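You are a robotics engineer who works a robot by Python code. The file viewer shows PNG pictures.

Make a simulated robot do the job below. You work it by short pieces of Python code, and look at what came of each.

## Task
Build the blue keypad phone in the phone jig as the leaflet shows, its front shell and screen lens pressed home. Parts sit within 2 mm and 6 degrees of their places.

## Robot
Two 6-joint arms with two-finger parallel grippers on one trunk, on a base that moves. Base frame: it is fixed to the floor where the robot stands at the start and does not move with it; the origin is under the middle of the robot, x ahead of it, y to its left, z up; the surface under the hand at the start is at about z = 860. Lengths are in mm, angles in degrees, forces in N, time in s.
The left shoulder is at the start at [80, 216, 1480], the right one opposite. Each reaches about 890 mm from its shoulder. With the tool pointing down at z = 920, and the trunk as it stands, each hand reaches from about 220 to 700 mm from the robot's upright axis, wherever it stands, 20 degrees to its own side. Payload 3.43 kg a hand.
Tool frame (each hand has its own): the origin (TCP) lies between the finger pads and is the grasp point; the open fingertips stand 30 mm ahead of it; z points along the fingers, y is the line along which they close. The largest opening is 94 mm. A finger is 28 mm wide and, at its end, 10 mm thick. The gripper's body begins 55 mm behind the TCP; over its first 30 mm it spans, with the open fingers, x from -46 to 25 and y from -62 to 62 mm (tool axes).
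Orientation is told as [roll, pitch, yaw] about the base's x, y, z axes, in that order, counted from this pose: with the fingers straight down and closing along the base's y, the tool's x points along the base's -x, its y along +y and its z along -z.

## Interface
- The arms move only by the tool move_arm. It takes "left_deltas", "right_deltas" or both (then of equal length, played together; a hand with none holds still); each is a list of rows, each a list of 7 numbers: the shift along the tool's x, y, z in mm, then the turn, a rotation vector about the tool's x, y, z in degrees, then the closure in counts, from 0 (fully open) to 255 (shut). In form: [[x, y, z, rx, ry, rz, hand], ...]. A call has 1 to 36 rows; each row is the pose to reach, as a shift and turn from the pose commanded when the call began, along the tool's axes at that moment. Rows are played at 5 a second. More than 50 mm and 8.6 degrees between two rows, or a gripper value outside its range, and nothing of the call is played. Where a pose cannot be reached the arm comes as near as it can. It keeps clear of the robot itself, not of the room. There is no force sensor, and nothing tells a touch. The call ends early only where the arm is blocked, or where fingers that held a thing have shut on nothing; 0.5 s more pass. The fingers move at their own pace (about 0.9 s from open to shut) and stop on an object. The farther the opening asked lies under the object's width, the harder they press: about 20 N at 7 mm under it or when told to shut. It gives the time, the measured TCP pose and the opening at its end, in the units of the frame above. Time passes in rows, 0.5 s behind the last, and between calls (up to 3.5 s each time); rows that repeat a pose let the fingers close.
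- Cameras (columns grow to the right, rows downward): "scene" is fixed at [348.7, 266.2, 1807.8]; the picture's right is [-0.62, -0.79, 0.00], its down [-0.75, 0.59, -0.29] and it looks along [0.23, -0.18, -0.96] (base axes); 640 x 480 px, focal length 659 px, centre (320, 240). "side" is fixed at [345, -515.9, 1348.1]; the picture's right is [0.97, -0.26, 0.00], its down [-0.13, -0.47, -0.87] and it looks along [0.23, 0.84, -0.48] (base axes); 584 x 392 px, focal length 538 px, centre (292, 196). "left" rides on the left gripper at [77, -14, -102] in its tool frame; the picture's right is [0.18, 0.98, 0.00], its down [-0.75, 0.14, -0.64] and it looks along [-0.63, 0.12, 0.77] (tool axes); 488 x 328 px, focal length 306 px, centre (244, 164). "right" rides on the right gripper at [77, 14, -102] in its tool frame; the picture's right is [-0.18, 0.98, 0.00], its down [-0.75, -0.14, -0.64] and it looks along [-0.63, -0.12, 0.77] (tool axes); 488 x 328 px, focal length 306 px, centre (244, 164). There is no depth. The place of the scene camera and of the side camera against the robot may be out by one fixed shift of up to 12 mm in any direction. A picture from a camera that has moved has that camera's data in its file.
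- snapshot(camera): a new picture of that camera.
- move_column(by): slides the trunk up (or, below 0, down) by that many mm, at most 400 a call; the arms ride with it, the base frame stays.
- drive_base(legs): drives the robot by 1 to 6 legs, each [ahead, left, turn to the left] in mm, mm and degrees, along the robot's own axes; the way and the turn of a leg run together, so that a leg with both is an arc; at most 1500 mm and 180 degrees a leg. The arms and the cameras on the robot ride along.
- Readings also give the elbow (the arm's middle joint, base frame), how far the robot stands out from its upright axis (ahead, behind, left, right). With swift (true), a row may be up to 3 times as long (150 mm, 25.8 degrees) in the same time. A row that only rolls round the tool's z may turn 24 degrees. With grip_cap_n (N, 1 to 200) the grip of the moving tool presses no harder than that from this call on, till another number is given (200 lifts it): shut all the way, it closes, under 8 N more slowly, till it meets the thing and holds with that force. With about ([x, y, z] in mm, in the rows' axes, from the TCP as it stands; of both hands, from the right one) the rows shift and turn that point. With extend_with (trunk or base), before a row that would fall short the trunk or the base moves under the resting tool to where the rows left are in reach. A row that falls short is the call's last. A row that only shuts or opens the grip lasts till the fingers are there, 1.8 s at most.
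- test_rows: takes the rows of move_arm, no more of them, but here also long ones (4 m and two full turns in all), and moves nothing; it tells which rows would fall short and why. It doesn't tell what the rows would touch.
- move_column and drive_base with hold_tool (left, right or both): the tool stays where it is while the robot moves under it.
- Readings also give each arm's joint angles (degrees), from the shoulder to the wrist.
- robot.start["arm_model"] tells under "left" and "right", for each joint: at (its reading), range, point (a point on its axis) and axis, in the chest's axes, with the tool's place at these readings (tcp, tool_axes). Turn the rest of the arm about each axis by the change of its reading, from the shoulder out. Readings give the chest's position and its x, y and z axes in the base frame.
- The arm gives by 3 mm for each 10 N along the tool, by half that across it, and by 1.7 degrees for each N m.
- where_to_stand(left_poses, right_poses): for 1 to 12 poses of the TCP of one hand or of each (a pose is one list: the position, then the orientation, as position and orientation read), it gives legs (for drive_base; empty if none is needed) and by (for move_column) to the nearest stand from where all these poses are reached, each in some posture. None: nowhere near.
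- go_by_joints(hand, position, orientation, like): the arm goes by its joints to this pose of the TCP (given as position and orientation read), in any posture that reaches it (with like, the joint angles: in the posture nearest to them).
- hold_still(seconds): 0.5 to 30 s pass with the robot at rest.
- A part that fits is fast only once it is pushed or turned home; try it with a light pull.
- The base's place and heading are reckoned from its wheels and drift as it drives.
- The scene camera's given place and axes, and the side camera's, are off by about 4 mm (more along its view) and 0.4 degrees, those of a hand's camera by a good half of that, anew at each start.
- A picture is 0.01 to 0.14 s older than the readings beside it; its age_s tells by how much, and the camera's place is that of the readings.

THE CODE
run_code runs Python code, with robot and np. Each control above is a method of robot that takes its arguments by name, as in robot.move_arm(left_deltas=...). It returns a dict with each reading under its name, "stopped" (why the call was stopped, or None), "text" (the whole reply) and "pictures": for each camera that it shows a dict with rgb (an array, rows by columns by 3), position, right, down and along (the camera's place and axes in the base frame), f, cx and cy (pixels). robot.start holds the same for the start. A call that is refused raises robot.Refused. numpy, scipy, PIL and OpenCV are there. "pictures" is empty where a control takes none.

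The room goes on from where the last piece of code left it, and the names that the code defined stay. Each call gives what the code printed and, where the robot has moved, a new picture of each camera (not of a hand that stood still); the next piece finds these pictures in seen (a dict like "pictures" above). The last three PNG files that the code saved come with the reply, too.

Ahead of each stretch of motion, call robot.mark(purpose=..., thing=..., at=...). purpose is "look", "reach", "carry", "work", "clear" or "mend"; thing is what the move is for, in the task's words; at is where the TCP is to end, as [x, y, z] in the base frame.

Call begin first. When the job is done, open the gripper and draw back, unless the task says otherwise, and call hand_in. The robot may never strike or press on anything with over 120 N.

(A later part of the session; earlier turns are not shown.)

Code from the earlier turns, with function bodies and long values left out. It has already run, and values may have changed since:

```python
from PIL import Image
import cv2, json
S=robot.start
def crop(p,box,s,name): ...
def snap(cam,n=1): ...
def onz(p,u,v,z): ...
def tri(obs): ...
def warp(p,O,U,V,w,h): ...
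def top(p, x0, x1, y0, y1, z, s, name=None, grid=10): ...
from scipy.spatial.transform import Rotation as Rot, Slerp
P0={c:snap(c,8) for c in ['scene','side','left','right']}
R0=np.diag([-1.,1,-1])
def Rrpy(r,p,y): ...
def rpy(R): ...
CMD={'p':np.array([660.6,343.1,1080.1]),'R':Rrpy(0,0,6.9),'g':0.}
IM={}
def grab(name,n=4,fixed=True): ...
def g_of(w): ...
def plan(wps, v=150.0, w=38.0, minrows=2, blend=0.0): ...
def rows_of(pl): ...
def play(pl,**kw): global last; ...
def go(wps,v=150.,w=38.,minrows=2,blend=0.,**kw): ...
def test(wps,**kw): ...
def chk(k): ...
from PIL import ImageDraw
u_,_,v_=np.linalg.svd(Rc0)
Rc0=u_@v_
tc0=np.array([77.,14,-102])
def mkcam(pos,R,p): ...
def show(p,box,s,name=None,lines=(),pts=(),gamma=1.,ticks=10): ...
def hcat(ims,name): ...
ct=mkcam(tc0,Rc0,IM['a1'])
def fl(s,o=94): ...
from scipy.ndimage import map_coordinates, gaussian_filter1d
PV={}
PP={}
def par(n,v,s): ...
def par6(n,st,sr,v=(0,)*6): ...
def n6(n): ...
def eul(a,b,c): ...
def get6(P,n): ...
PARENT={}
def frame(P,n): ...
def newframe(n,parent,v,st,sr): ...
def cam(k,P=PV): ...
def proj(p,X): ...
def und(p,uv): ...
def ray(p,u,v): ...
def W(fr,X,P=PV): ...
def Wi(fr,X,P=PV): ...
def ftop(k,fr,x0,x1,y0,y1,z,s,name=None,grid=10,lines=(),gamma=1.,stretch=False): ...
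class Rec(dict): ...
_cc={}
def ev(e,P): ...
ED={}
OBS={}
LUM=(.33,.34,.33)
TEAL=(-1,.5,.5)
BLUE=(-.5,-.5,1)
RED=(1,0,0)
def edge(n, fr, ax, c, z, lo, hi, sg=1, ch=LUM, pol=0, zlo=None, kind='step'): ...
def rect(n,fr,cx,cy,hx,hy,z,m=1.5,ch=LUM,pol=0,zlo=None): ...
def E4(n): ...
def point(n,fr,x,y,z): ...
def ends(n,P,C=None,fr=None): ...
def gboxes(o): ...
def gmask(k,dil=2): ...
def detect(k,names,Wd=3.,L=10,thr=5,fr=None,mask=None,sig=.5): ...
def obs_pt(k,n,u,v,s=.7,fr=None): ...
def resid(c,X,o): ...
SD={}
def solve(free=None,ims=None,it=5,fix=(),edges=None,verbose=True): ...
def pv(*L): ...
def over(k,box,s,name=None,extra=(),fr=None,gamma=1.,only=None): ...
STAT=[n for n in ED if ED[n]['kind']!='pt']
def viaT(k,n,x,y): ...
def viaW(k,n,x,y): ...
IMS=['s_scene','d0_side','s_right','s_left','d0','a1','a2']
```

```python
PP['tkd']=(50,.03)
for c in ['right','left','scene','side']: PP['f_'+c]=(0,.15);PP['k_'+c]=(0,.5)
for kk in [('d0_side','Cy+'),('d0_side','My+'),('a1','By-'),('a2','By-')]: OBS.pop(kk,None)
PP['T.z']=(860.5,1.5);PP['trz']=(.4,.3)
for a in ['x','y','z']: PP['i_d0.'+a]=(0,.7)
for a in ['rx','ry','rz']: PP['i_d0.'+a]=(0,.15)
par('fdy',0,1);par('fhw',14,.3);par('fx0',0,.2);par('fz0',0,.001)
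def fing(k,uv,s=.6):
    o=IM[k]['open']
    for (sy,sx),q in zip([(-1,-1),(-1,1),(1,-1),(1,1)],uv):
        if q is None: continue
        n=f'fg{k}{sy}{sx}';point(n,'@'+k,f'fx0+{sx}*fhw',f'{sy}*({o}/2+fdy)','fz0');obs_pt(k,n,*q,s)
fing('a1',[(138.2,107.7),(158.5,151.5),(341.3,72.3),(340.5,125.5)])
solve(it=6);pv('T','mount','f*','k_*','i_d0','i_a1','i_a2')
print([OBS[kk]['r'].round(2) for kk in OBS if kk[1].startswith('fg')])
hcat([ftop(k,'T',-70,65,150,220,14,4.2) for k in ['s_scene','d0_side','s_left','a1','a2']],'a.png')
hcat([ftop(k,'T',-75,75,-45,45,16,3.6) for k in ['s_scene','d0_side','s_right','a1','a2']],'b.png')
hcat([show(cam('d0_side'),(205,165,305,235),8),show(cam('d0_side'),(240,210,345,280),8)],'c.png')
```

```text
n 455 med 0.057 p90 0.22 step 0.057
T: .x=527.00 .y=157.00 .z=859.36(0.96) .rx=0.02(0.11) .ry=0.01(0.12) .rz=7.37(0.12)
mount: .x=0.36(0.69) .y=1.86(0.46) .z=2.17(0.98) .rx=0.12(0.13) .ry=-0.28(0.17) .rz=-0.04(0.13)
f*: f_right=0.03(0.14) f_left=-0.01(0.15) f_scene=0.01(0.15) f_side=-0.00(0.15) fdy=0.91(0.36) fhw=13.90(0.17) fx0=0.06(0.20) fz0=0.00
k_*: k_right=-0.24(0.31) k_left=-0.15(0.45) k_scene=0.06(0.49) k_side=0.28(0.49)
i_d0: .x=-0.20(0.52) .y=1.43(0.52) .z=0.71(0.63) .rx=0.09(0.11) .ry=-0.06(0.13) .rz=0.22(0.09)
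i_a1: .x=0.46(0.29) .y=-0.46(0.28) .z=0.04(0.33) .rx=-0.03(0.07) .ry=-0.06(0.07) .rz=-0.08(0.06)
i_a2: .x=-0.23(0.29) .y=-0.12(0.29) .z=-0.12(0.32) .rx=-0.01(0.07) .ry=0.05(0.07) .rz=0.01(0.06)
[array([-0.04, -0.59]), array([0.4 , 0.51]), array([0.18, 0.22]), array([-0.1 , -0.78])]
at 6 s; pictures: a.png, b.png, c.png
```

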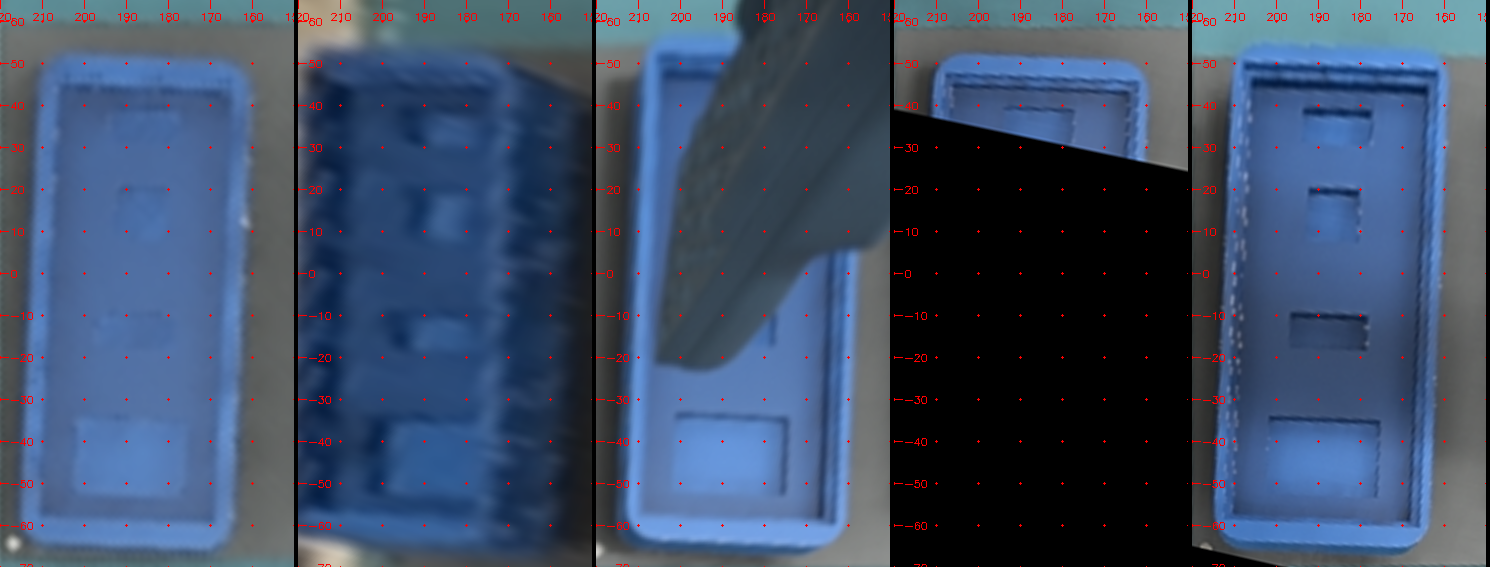

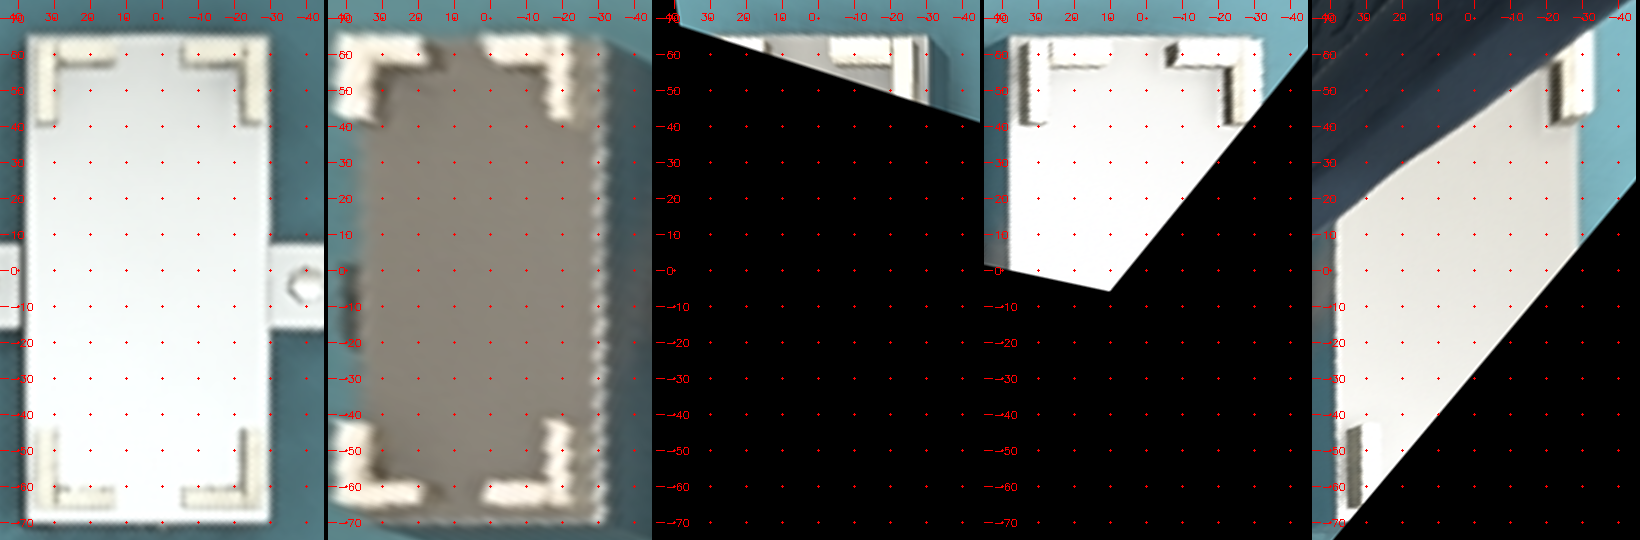

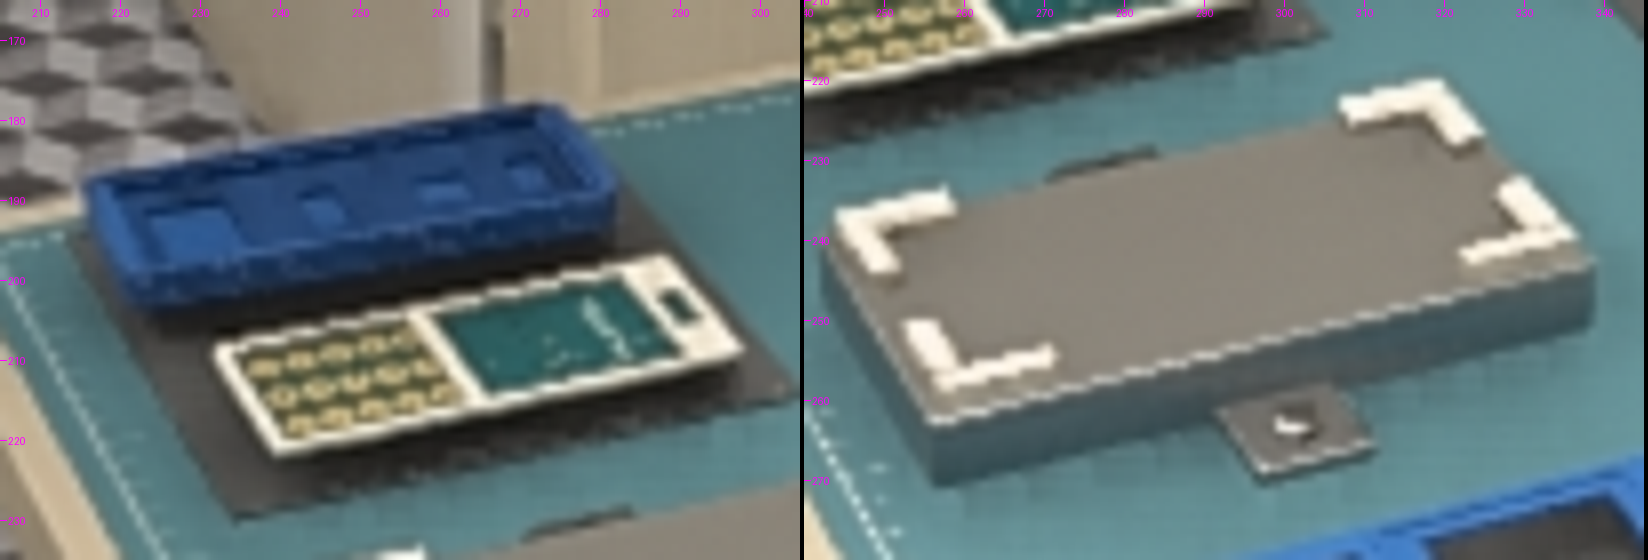

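```python
newframe('BS','T',[-6,187,17,0,0,-2.3],[3,3,3],[.3,.3,2])
par('bL',58.3,1.5);par('bW',25,1);par('bH',9,2);par('biL',53.5,1.5);par('biW',22.7,1)
BSO=rect('bo','BS',0,0,'bL','bW',0,8,BLUE,1,'-bH')
BST=rect('bt','BS',0,0,'bL','bW',0,8,LUM,1)
BSI=rect('bi','BS',0,0,'biL','biW',0,3,LUM,-1)
newframe('J','T',[-2.3,4,15,0,0,0],[3,3,3],[1e-3,1e-3,1])
par('jL',67.5,1.5);par('jW',34,1.5)
JT=rect('jt','J',0,0,'jL','jW',0,2,RED,1)
for s in '-+': ED['jty'+s].update(lo=-38,hi=38);ED['jtx'+s].update(lo=-6,hi=6)
for Wd in (3,2,1.5):
    detect('s_scene',BSO+JT,Wd);detect('d0_side',BSO+['jty+'],Wd);detect('a1',BSO+['bix+','jty+'],Wd);detect('a2',BSO+['btx-','bix-','jty+','jty-'],Wd);detect('s_left',BSO+['btx-','bix-'],Wd)
    solve(it=5)
pv('T','mount','BS','b*','J','j*')
hcat([over('a2',(190,0,310,180),5),over('s_left',(60,0,180,180),5)],'a.png')
hcat([over('d0_side',(205,165,305,235),8),over('s_scene',(165,330,260,435),7)],'b.png')
print(W('BS',[0,0,0]),W('J',[0,0,0]))
```

```text
n 604 med 0.063 p90 0.27 step 0.158
n 612 med 0.068 p90 0.28 step 0.053
n 608 med 0.065 p90 0.25 step 0.043
T: .x=527.00 .y=157.00 .z=859.13(0.93) .rx=0.06(0.11) .ry=0.00(0.11) .rz=7.43(0.12)
mount: .x=0.63(0.66) .y=1.47(0.44) .z=1.48(0.94) .rx=-0.02(0.13) .ry=-0.25(0.14) .rz=-0.10(0.13)
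BS: .x=-7.93(0.66) .y=187.56(0.37) .z=19.44(0.32) .rx=0.10(0.25) .ry=0.11(0.20) .rz=-2.42(0.10)
b*: bL=57.97(0.13) bW=25.18(0.07) bH=8.69(0.28) biL=53.09(0.13) biW=22.70
J: .x=-2.44(0.73) .y=3.93(0.46) .z=15.40(0.23) .rx=0.00 .ry=0.00 .rz=0.03(0.24)
j*: jL=67.95(0.32) jW=33.71(0.12)
[494.88660665 341.9356868  878.77074592] [524.07061693 160.56873543 874.52674713]
at 6 s; pictures: a.png, b.png
```

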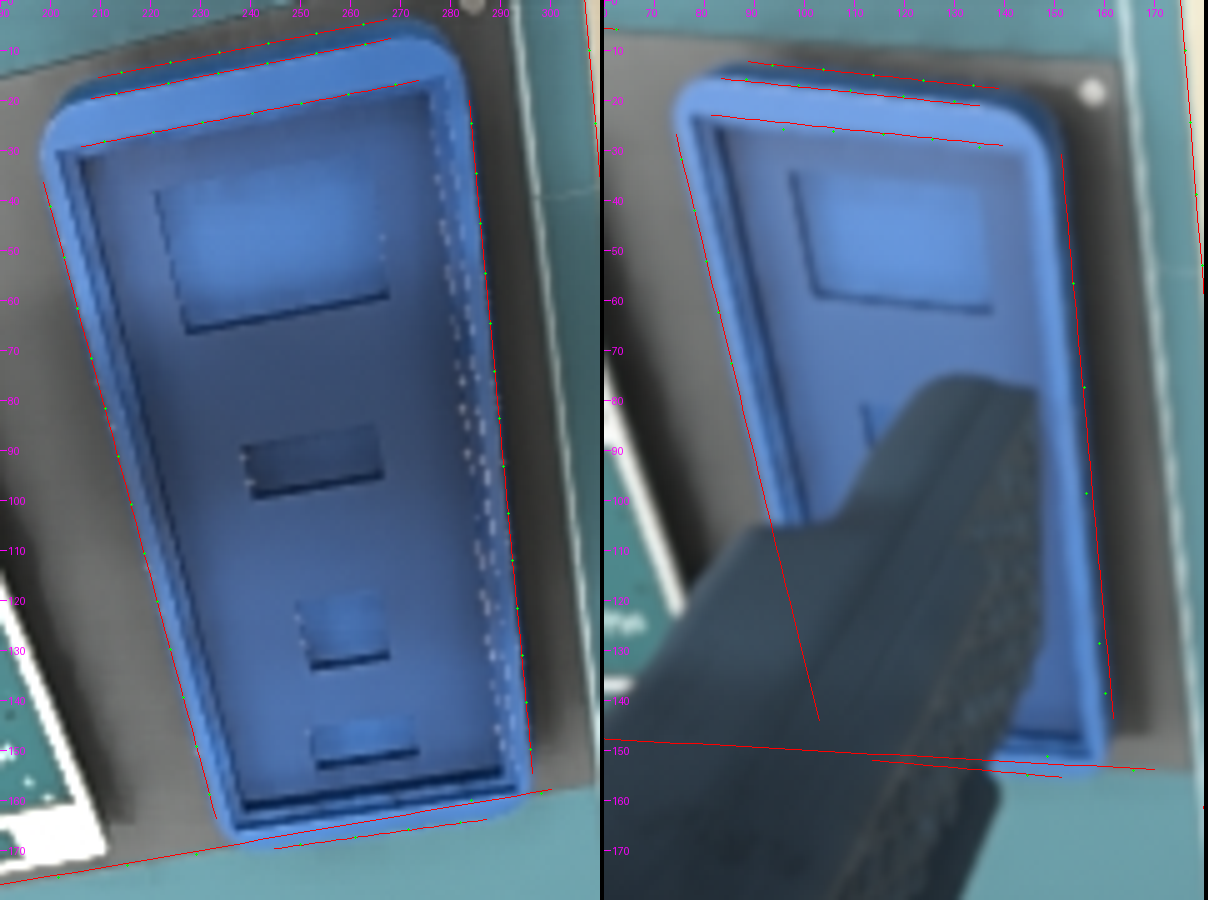

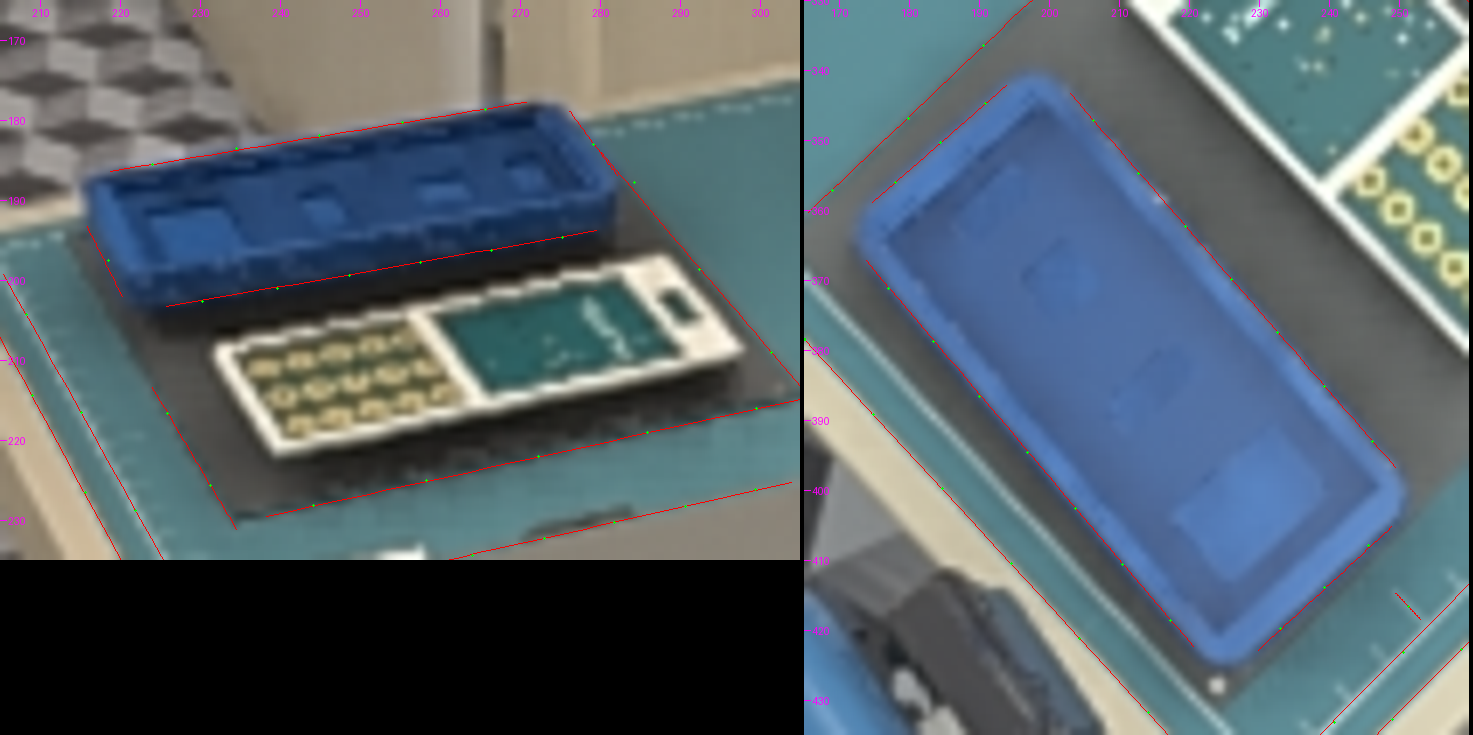

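```python
def yawof(fr): R=frame(PV,fr)[1];return np.degrees(np.arctan2(R[1,0],R[0,0]))
UP=np.array([0,0,1.])
g=W('BS',[-9,0,-6])+30*UP;yw=yawof('BS');print(g,yw)
robot.mark(purpose='reach',thing='back shell',at=g.tolist())
go([(g+28*UP,[0,0,yw],62),(g,None,62)],v=60,blend=10);grab('a3')
def reg(k,names=None,Ws=(4,2,1.5),mask=None,also=(),verbose=True):
    names=STAT if names is None else names
    for Wd in Ws:
        detect(k,names,Wd,L=14,thr=4,mask=mask);solve(['i_'+k]+list(also),[k],verbose=verbose and Wd==Ws[-1])
    if verbose: pv('i_'+k)
reg('a3',STAT+BSO+['jty+'])
over('a3',(0,0,488,250),3,'a.png')
hcat([show(cam('a3'),(140,85,220,165),10,gamma=.7),show(cam('a3'),(280,60,360,140),10,gamma=.7)],'b.png')
```

```text
[485.90718658 341.16559411 902.78936042] 5.008635797351874
t 8.5 cmd [485.91 341.17 902.79] [0.   0.   5.01] read [486.4, 340.3, 903.1] [-0.2, -0.2, 4.7] open 61.7 j [-35.3, 3.3, 0.0, 91.4, -0.2, -94.7, 37.4] trunk 29.0  
n 56 med 0.13 p90 0.58 step 0.003
i_a3: .x=0.67(0.06) .y=0.34(0.06) .z=0.23(0.12) .rx=0.01(0.05) .ry=-0.02(0.06) .rz=-0.06(0.04)
at 9 s; pictures: scene, right, side, a.png, b.png
```

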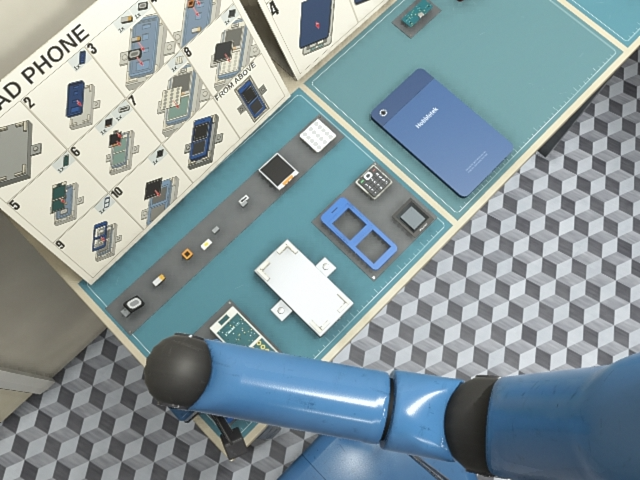

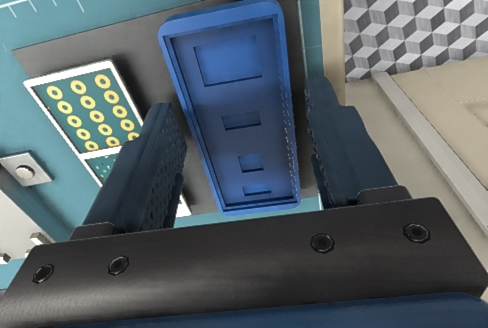

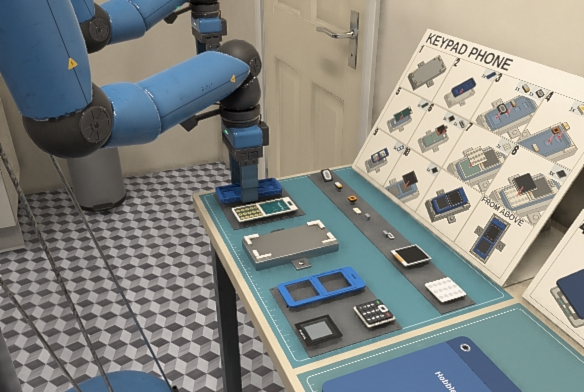

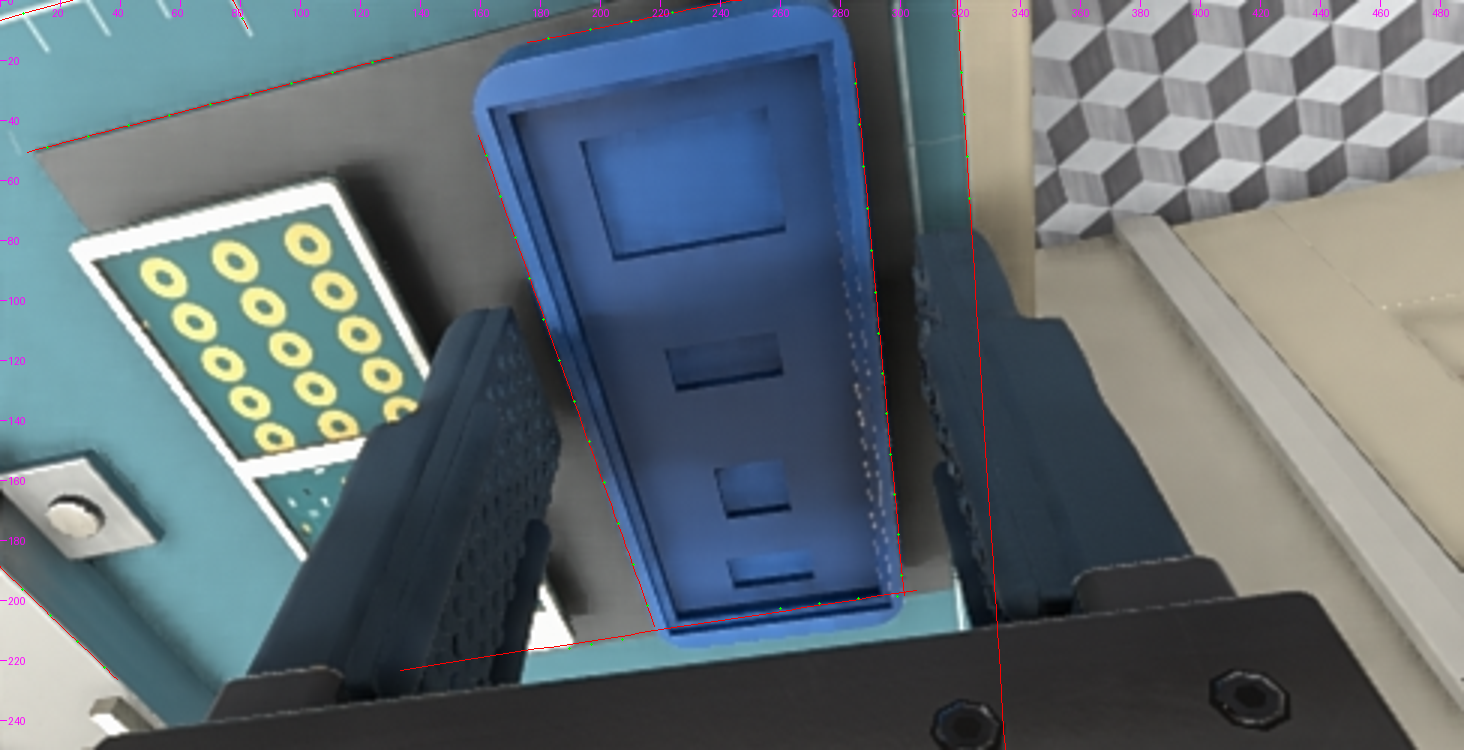

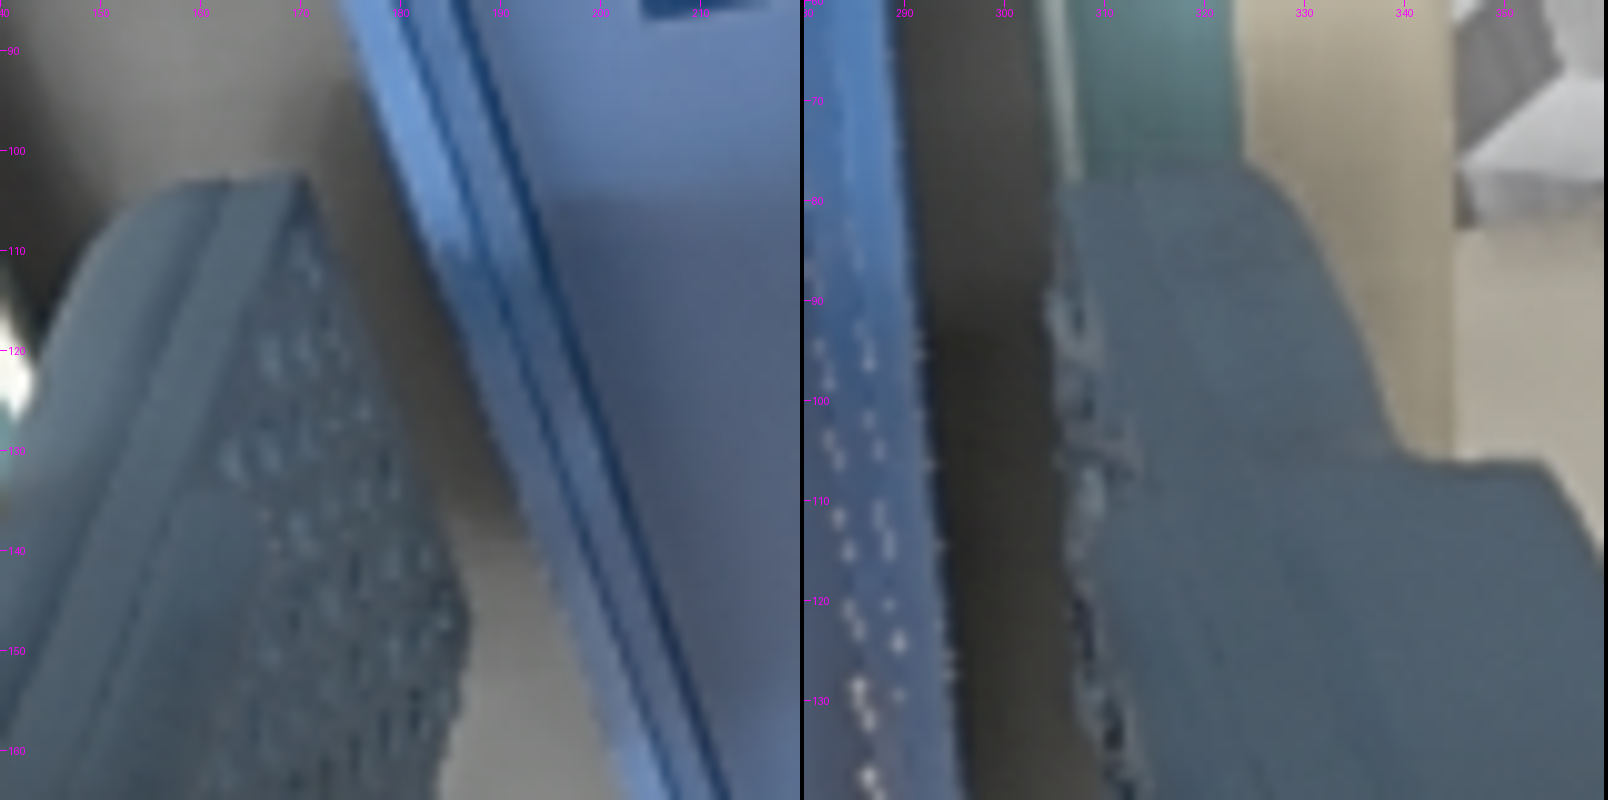

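```python
fing('a3',[(170.3,102.2),(187.2,146.3),(305.4,77.8),None])
def grip(w,**kw): return play([(CMD['p'],CMD['R'],g_of(w))],**kw)
grip(42,grip_cap_n=15);grab('a4')
for k in ['a2','a3','s_left']: OBS.pop((k,'Bx+'),None)
SB=[n for n in STAT if n not in('Bx+','By-')]
reg('a3',SB+BSO+['jty+','btx-','bix-']);solve(it=4)
reg('a4',SB+['jty+'])
def held(n,k,src,kref=None):
    # a frame for a part held in the hand at picture k, started from frame src seen at picture kref
    t,R=frame(PV,src);t0,R0_=frame(PV,'@'+(kref or k));e=Rot.from_matrix(R0_.T@R).as_euler('xyz',degrees=True)
    newframe(n,'@'+k,[*(R0_.T@(t-t0)),*e],[1.5,1.5,.5],[1,1,1.5])
held('h4','a4','BS');pv('h4')
for Wd in(3,1.5): detect('a4',BSO+['btx-','bix-'],Wd,fr='h4');solve(['h4'],['a4'])
pv('h4','mount','T','BS','b*','f*','i_a1','i_a2','i_a3')
over('a4',(120,0,360,230),5,'a.png',gamma=.8);
```

```text
t 9.7 cmd [485.91 341.17 902.79] [0.   0.   5.01] read [485.9, 340.5, 903.3] [-0.2, -0.2, 4.7] open 50.1 j [-35.3, 3.3, 0.0, 91.4, -0.2, -94.7, 37.4] trunk 29.0  
n 68 med 0.123 p90 0.3 step 0.0
i_a3: .x=0.72(0.05) .y=0.35(0.06) .z=0.25(0.12) .rx=0.00(0.05) .ry=0.01(0.07) .rz=-0.07(0.04)
n 667 med 0.057 p90 0.22 step 0.036
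n 21 med 0.038 p90 0.1 step 0.0
i_a4: .x=0.02(0.11) .y=0.49(0.10) .z=0.28(0.15) .rx=-0.00(0.07) .ry=-0.02(0.07) .rz=-0.04(0.06)
h4: .x=8.72 .y=-0.63 .z=5.72 .rx=0.16 .ry=0.05 .rz=0.05
n 65 med 0.044 p90 0.12 step 0.0
n 63 med 0.037 p90 0.11 step 0.0
h4: .x=8.76(0.07) .y=-0.06(0.07) .z=5.49(0.31) .rx=0.20(0.62) .ry=0.09(0.29) .rz=0.08(0.10)
mount: .x=0.47(0.59) .y=1.51(0.39) .z=1.12(0.85) .rx=-0.02(0.12) .ry=-0.20(0.13) .rz=-0.06(0.12)
T: .x=527.00 .y=157.00 .z=859.10(0.85) .rx=0.02(0.11) .ry=0.06(0.11) .rz=7.41(0.11)
BS: .x=-8.25(0.61) .y=187.42(0.29) .z=19.61(0.31) .rx=0.14(0.24) .ry=-0.03(0.19) .rz=-2.39(0.08)
b*: bL=57.95(0.13) bW=25.16(0.07) bH=8.77(0.24) biL=53.10(0.13) biW=22.70
f*: f_right=0.01(0.14) f_left=-0.02(0.15) f_scene=-0.00(0.15) f_side=-0.02(0.15) fdy=1.20(0.27) fhw=13.80(0.15) fx0=0.07(0.20) fz0=0.00
i_a1: .x=0.30(0.27) .y=-0.57(0.26) .z=-0.14(0.27) .rx=-0.05(0.07) .ry=-0.03(0.07) .rz=-0.04(0.06)
i_a2: .x=-0.49(0.23) .y=-0.24(0.23) .z=-0.03(0.25) .rx=0.02(0.06) .ry=0.03(0.07) .rz=0.02(0.05)
i_a3: .x=0.43(0.24) .y=0.24(0.24) .z=0.12(0.25) .rx=0.00(0.07) .ry=-0.00(0.07) .rz=-0.04(0.06)
at 10 s; pictures: scene, right, side, a.png
```

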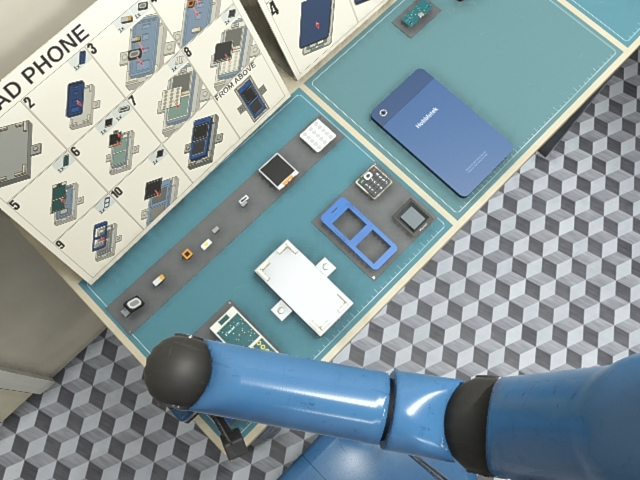

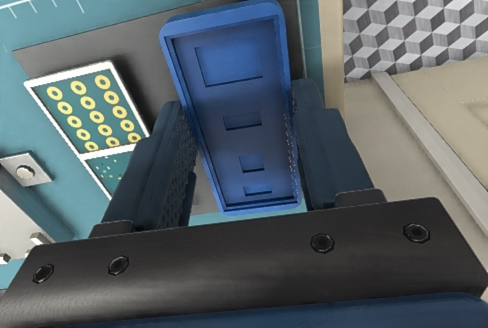

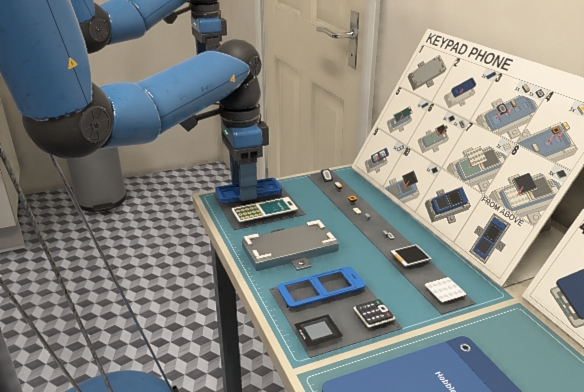

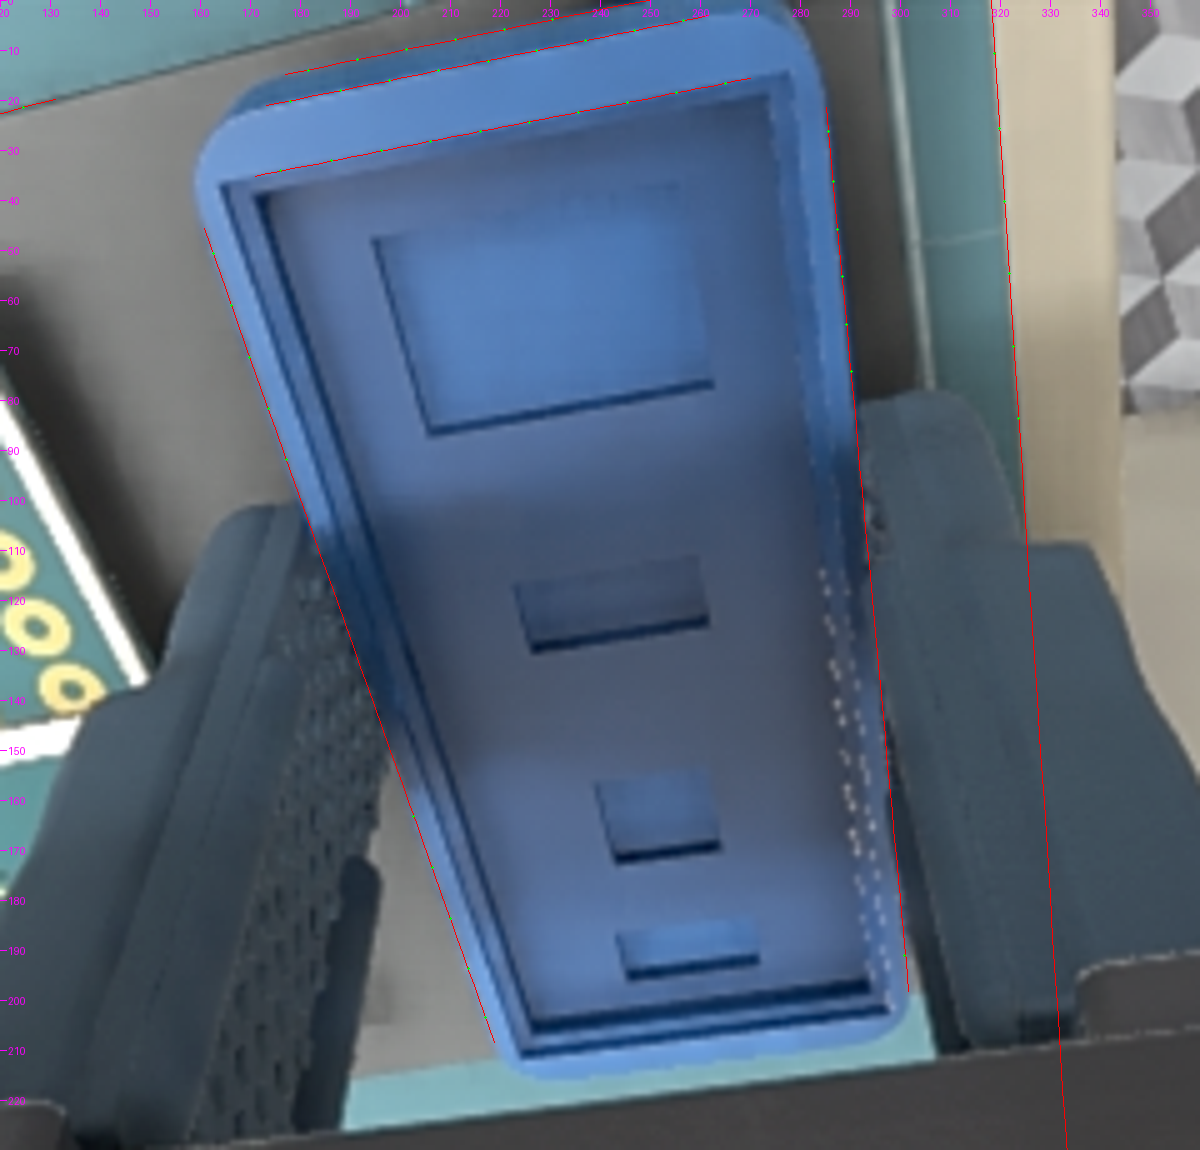

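```python
tg=W('J',[-8.76,0,PV['bH']-5.6])+30*UP;yj=yawof('J');print(tg,yj)
robot.mark(purpose='carry',thing='back shell',at=tg.tolist())
go([(CMD['p']+22*UP,None,None),(W('J',[-22,62,22])+30*UP,[0,0,yj],None)],v=110,blend=12);grab('a5')
def boxmask(k,fr,x,y,z,dil=2):
    m=np.zeros(IM[k]['rgb'].shape[:2],np.uint8)
    X=W(fr,[[a,b,c] for a in x for b in y for c in z])
    cv2.fillConvexPoly(m,cv2.convexHull(np.clip(proj(cam(k),X)-.5,-3000,3000).round().astype(np.int32)),1)
    return cv2.dilate(m,np.ones((2*dil+1,)*2,np.uint8))
cam('a5');held('h5','a5','h4','a4')
reg('a5',STAT+['jty+','jty-','jtx-'],mask=boxmask('a5','h5',(-58,58),(-25,25),(-9,0)))
for Wd in(3,1.5): detect('a5',BSO+['btx-','bix-'],Wd,fr='h5');solve(['h5'],['a5'])
pv('h5')
over('a5',(0,0,488,250),3,'a.png')
hcat([show(cam('a5'),(0,40,130,170),7),show(cam('a5'),(50,180,200,260),5)],'b.png')
```

```text
[515.17606987 159.17277229 907.79836451] 7.452501373276071
t 12.3 cmd [494.03 218.93 926.67] [0.   0.   7.45] read [492.7, 217.4, 926.4] [-0.1, 0.1, 7.6] open 50.1 j [-17.4, -6.5, 0.0, 106.1, -0.1, -99.7, 16.6] trunk 29.0  
n 28 med 0.364 p90 0.53 step 0.004
i_a5: .x=-0.31(0.10) .y=-0.56(0.16) .z=-1.21(0.14) .rx=-0.15(0.04) .ry=0.09(0.07) .rz=0.38(0.04)
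n 65 med 0.088 p90 0.48 step 0.0
n 72 med 0.13 p90 0.46 step 0.0
h5: .x=8.85(0.07) .y=0.03(0.07) .z=5.22(0.30) .rx=0.35(0.61) .ry=0.09(0.28) .rz=0.09(0.09)
at 12 s; pictures: scene, right, side, a.png, b.png
```

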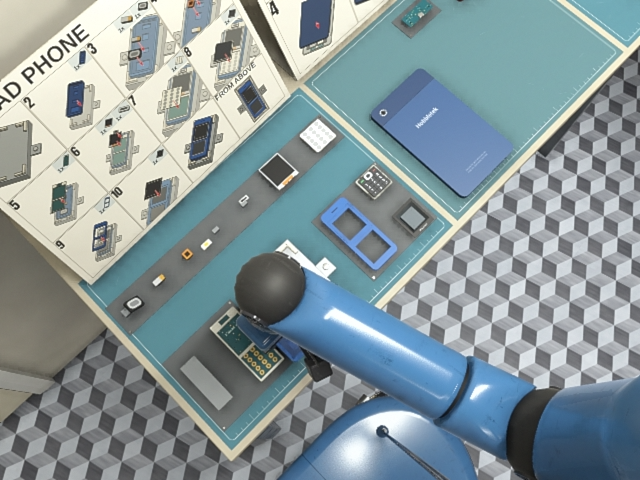

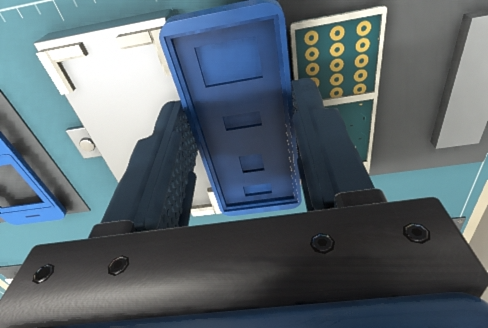

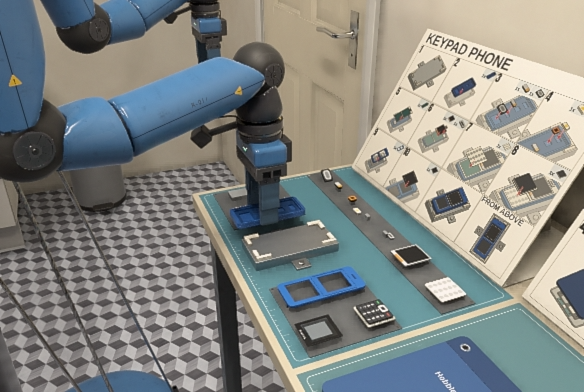

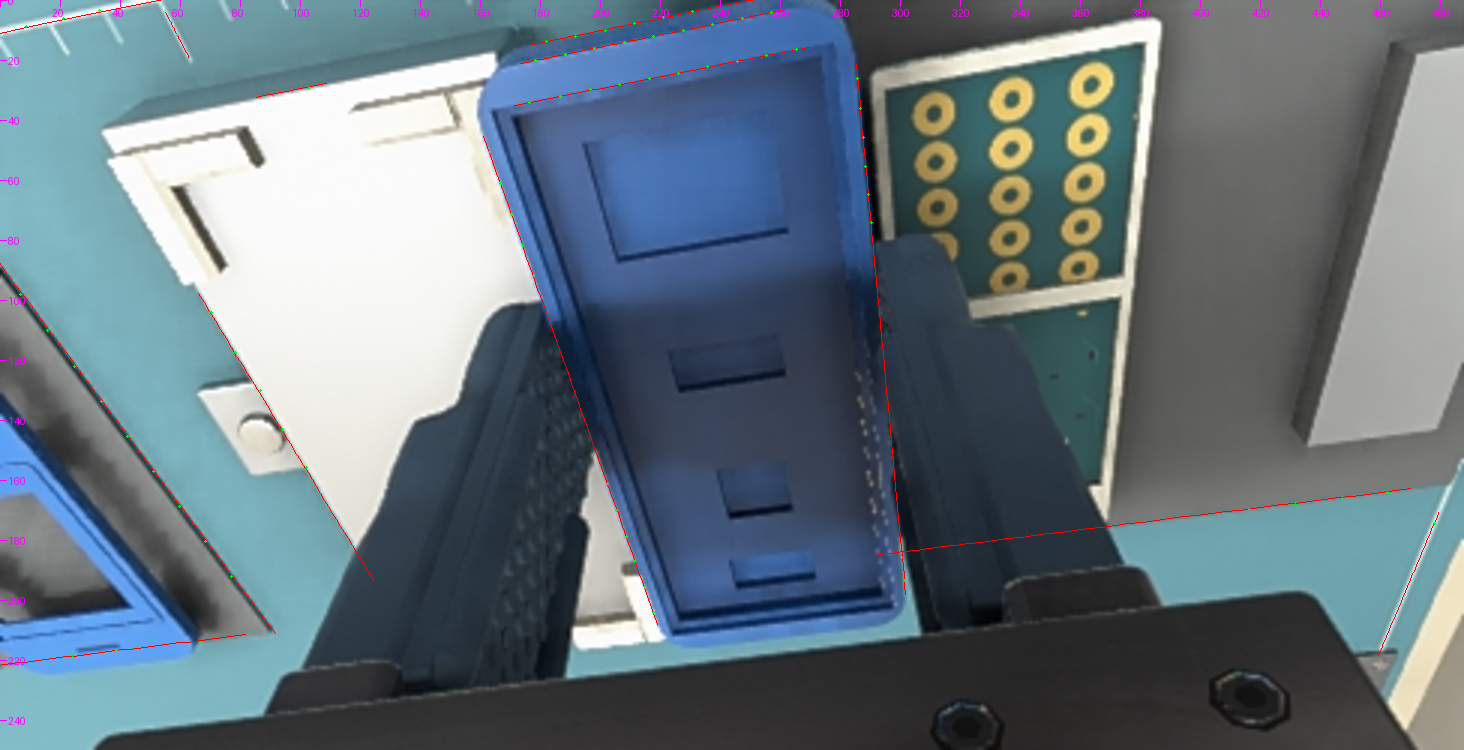

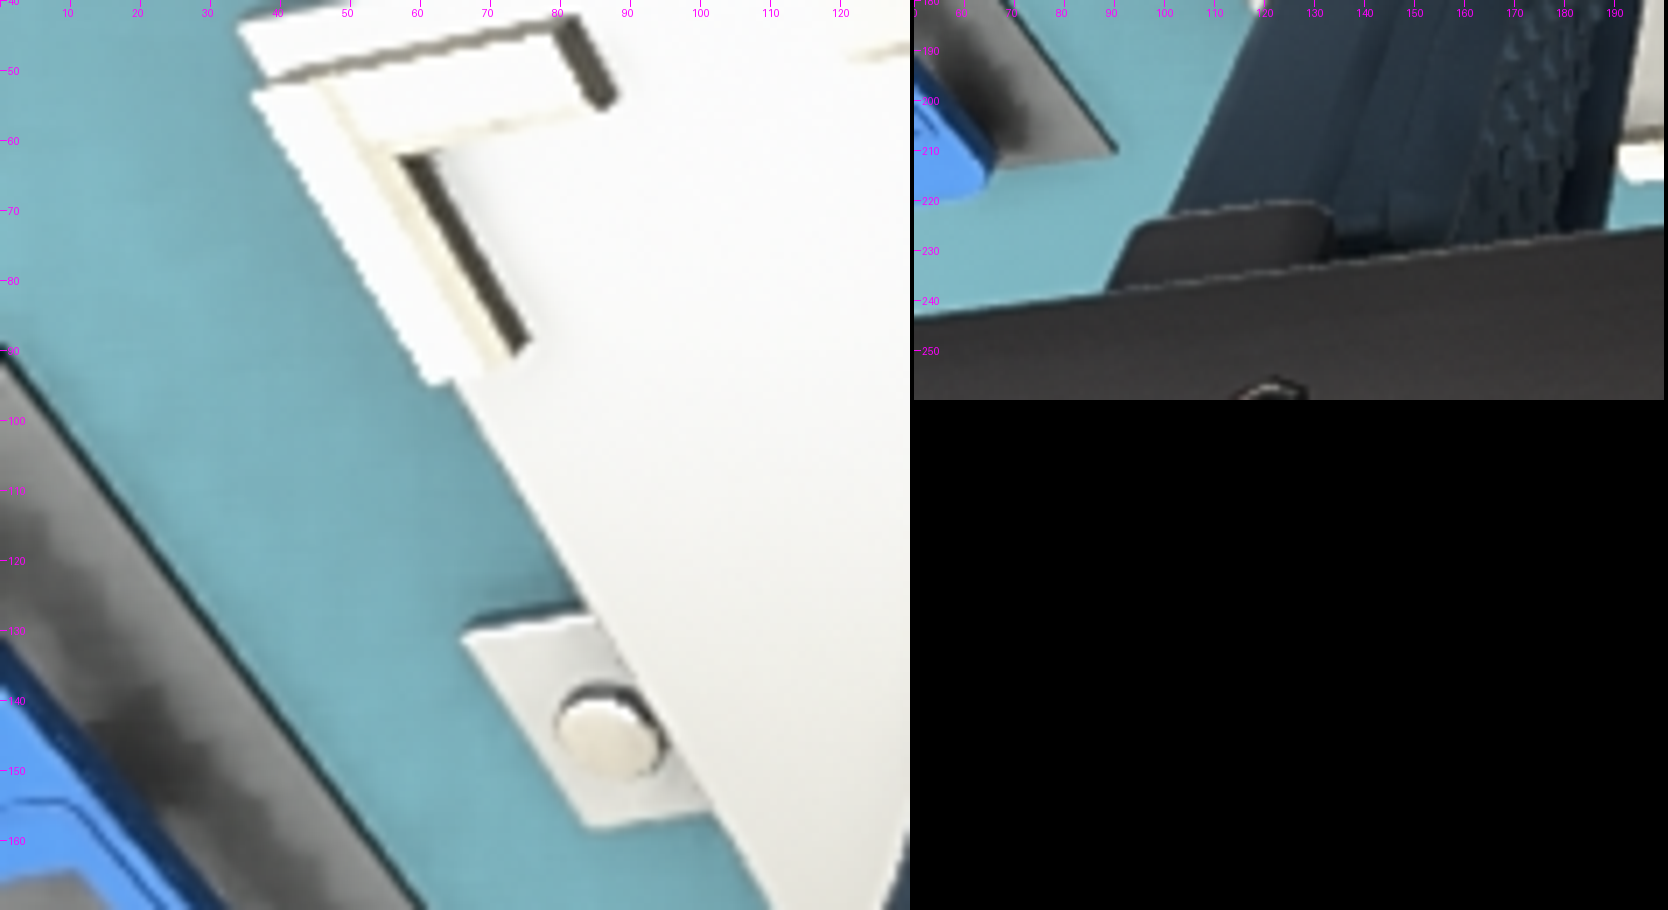

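```python
def useread(k,st=.25,sr=.07):
    p=IM[k];e=Rot.from_matrix(Rrpy(*p['mo'])@p['cR'].T).as_euler('xyz',degrees=True)
    par6('i_'+k,st,sr,[*(p['mp']-p['cp']),*e])
_grab=grab
def grab(name,n=4,fixed=True):
    p=_grab(name,n,fixed);useread(name);return p
HK=['d0','a1','a2','a3','a4','a5']
for k in HK: useread(k)
OBS.pop(('a5','Cx+'),None)
par('kW',25.6,1);par('kL',58.6,1);par('kH',4.5,1);par('kOL',64.3,1);par('kOW',31.5,1);par('tabz',2,1);par('tabW',56,2);par('tabL',12,1)
edge('jbx-','J',0,'-jL','-J_z' if False else 0,-20,20)  # placeholder
del ED['jbx-']
ED['jtx-'].update(lo=-31,hi=31)
for sx,a in[(-1,'n'),(1,'f')]:
    for sy,b in[(-1,'r'),(1,'l')]:
        lo,hi=sorted([sx*44,sx*55]);edge('ki'+a+b,'J',1,f'{sy}*kW',0,lo,hi,sy,LUM,1)
        lo,hi=sorted([sx*44,sx*62]);edge('ko'+a+b,'J',1,f'{sy}*kOW','kH',lo,hi,sy,RED,1)
for sy,b in[(-1,'r'),(1,'l')]:
    edge('tb'+b,'J',1,f'{sy}*tabW','tabz-15',-10,10,sy,RED,1)
    for sx,a in[(-1,'n'),(1,'f')]:
        lo,hi=sorted([sy*47,sy*54.5]);edge('tb'+b+a,'J',0,f'{sx}*tabL','tabz-15',lo,hi,sx,RED,1)
TBR=['tbr','tbrn','tbrf'];TBL=['tbl','tbln','tblf']
solve(it=4)
for Wd in (3,1.5):
    detect('a5',TBR+['kinr','konr'],Wd);detect('a5',['jtx-'],Wd,mask=boxmask('a5','h5',(-58,58),(-25,25),(-9,0)));detect('a2',TBL+['kifr','kofr','konl'],Wd);detect('a3',TBL,Wd);detect('a4',TBL,Wd);detect('a1',['kifr','kofr','kofl'],Wd);detect('s_scene',TBL+TBR+['jtx-'],Wd)
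    solve(it=4)
pv('T','mount','J','j*','k*','tab*','f*','h4','h5')
for k in HK: print(k,np.round([PV[n]-PP[n][0] for n in n6('i_'+k)],2),np.round([PV[n] for n in n6('i_'+k)],2))
over('a5',(0,0,230,230),5,'a.png');print(W('J',[0,0,0]),yawof('J'))
```

```text
n 799 med 0.062 p90 0.21 step 0.032
n 849 med 0.062 p90 0.21 step 0.088
n 849 med 0.061 p90 0.21 step 0.093
T: .x=527.00 .y=157.00 .z=859.95(0.50) .rx=-0.02(0.09) .ry=-0.02(0.10) .rz=7.18(0.08)
mount: .x=0.44(0.41) .y=1.48(0.30) .z=1.35(0.50) .rx=-0.02(0.08) .ry=-0.24(0.10) .rz=-0.08(0.09)
J: .x=-3.62(0.42) .y=3.04(0.25) .z=15.44(0.20) .rx=0.00 .ry=0.00 .rz=0.02(0.09)
j*: jL=67.65(0.15) jW=33.66(0.08)
k*: k_right=0.02(0.20) k_left=-0.68(0.37) k_scene=0.12(0.48) k_side=0.22(0.49) kW=25.82(0.14) kL=58.60 kH=5.40(0.14) kOL=64.30 kOW=31.67(0.09)
tab*: tabz=3.01(0.11) tabW=55.56(0.12) tabL=11.72(0.08)
f*: f_right=0.07(0.13) f_left=-0.02(0.15) f_scene=0.00(0.15) f_side=-0.00(0.14) fdy=1.11(0.18) fhw=13.77(0.14) fx0=0.10(0.19) fz0=0.00
h4: .x=8.74(0.32) .y=-0.04(0.14) .z=5.66(0.39) .rx=0.08(0.64) .ry=0.17(0.33) .rz=0.07(0.13)
h5: .x=8.82(0.32) .y=0.06(0.14) .z=5.40(0.39) .rx=0.25(0.63) .ry=0.17(0.32) .rz=0.09(0.13)
d0 [ 0.03  0.06  0.11 -0.02 -0.03  0.03] [ 0.03  0.06  0.11 -0.03  0.07 -0.07]
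a1 [ 0.21 -0.12  0.14 -0.03 -0.02 -0.01] [-0.59 -1.92  0.04 -0.11 -0.23 -0.31]
a2 [ 0.12 -0.15  0.02  0.02 -0.01  0.03] [-1.08 -1.15  0.12 -0.07 -0.21 -0.27]
a3 [-0.26  0.03 -0.01  0.04  0.04 -0.06] [ 0.23 -0.84  0.31 -0.14 -0.18 -0.36]
a4 [-0.19  0.11 -0.04  0.02  0.02 -0.04] [-0.2  -0.56  0.47 -0.16 -0.2  -0.35]
a5 [ 0.25 -0.01 -0.17 -0.04 -0.02  0.05] [-1.08 -1.54 -0.44 -0.15  0.06  0.2 ]
[523.0197422  159.56884235 875.39572648] 7.199428398511891
at 12 s; pictures: a.png
```

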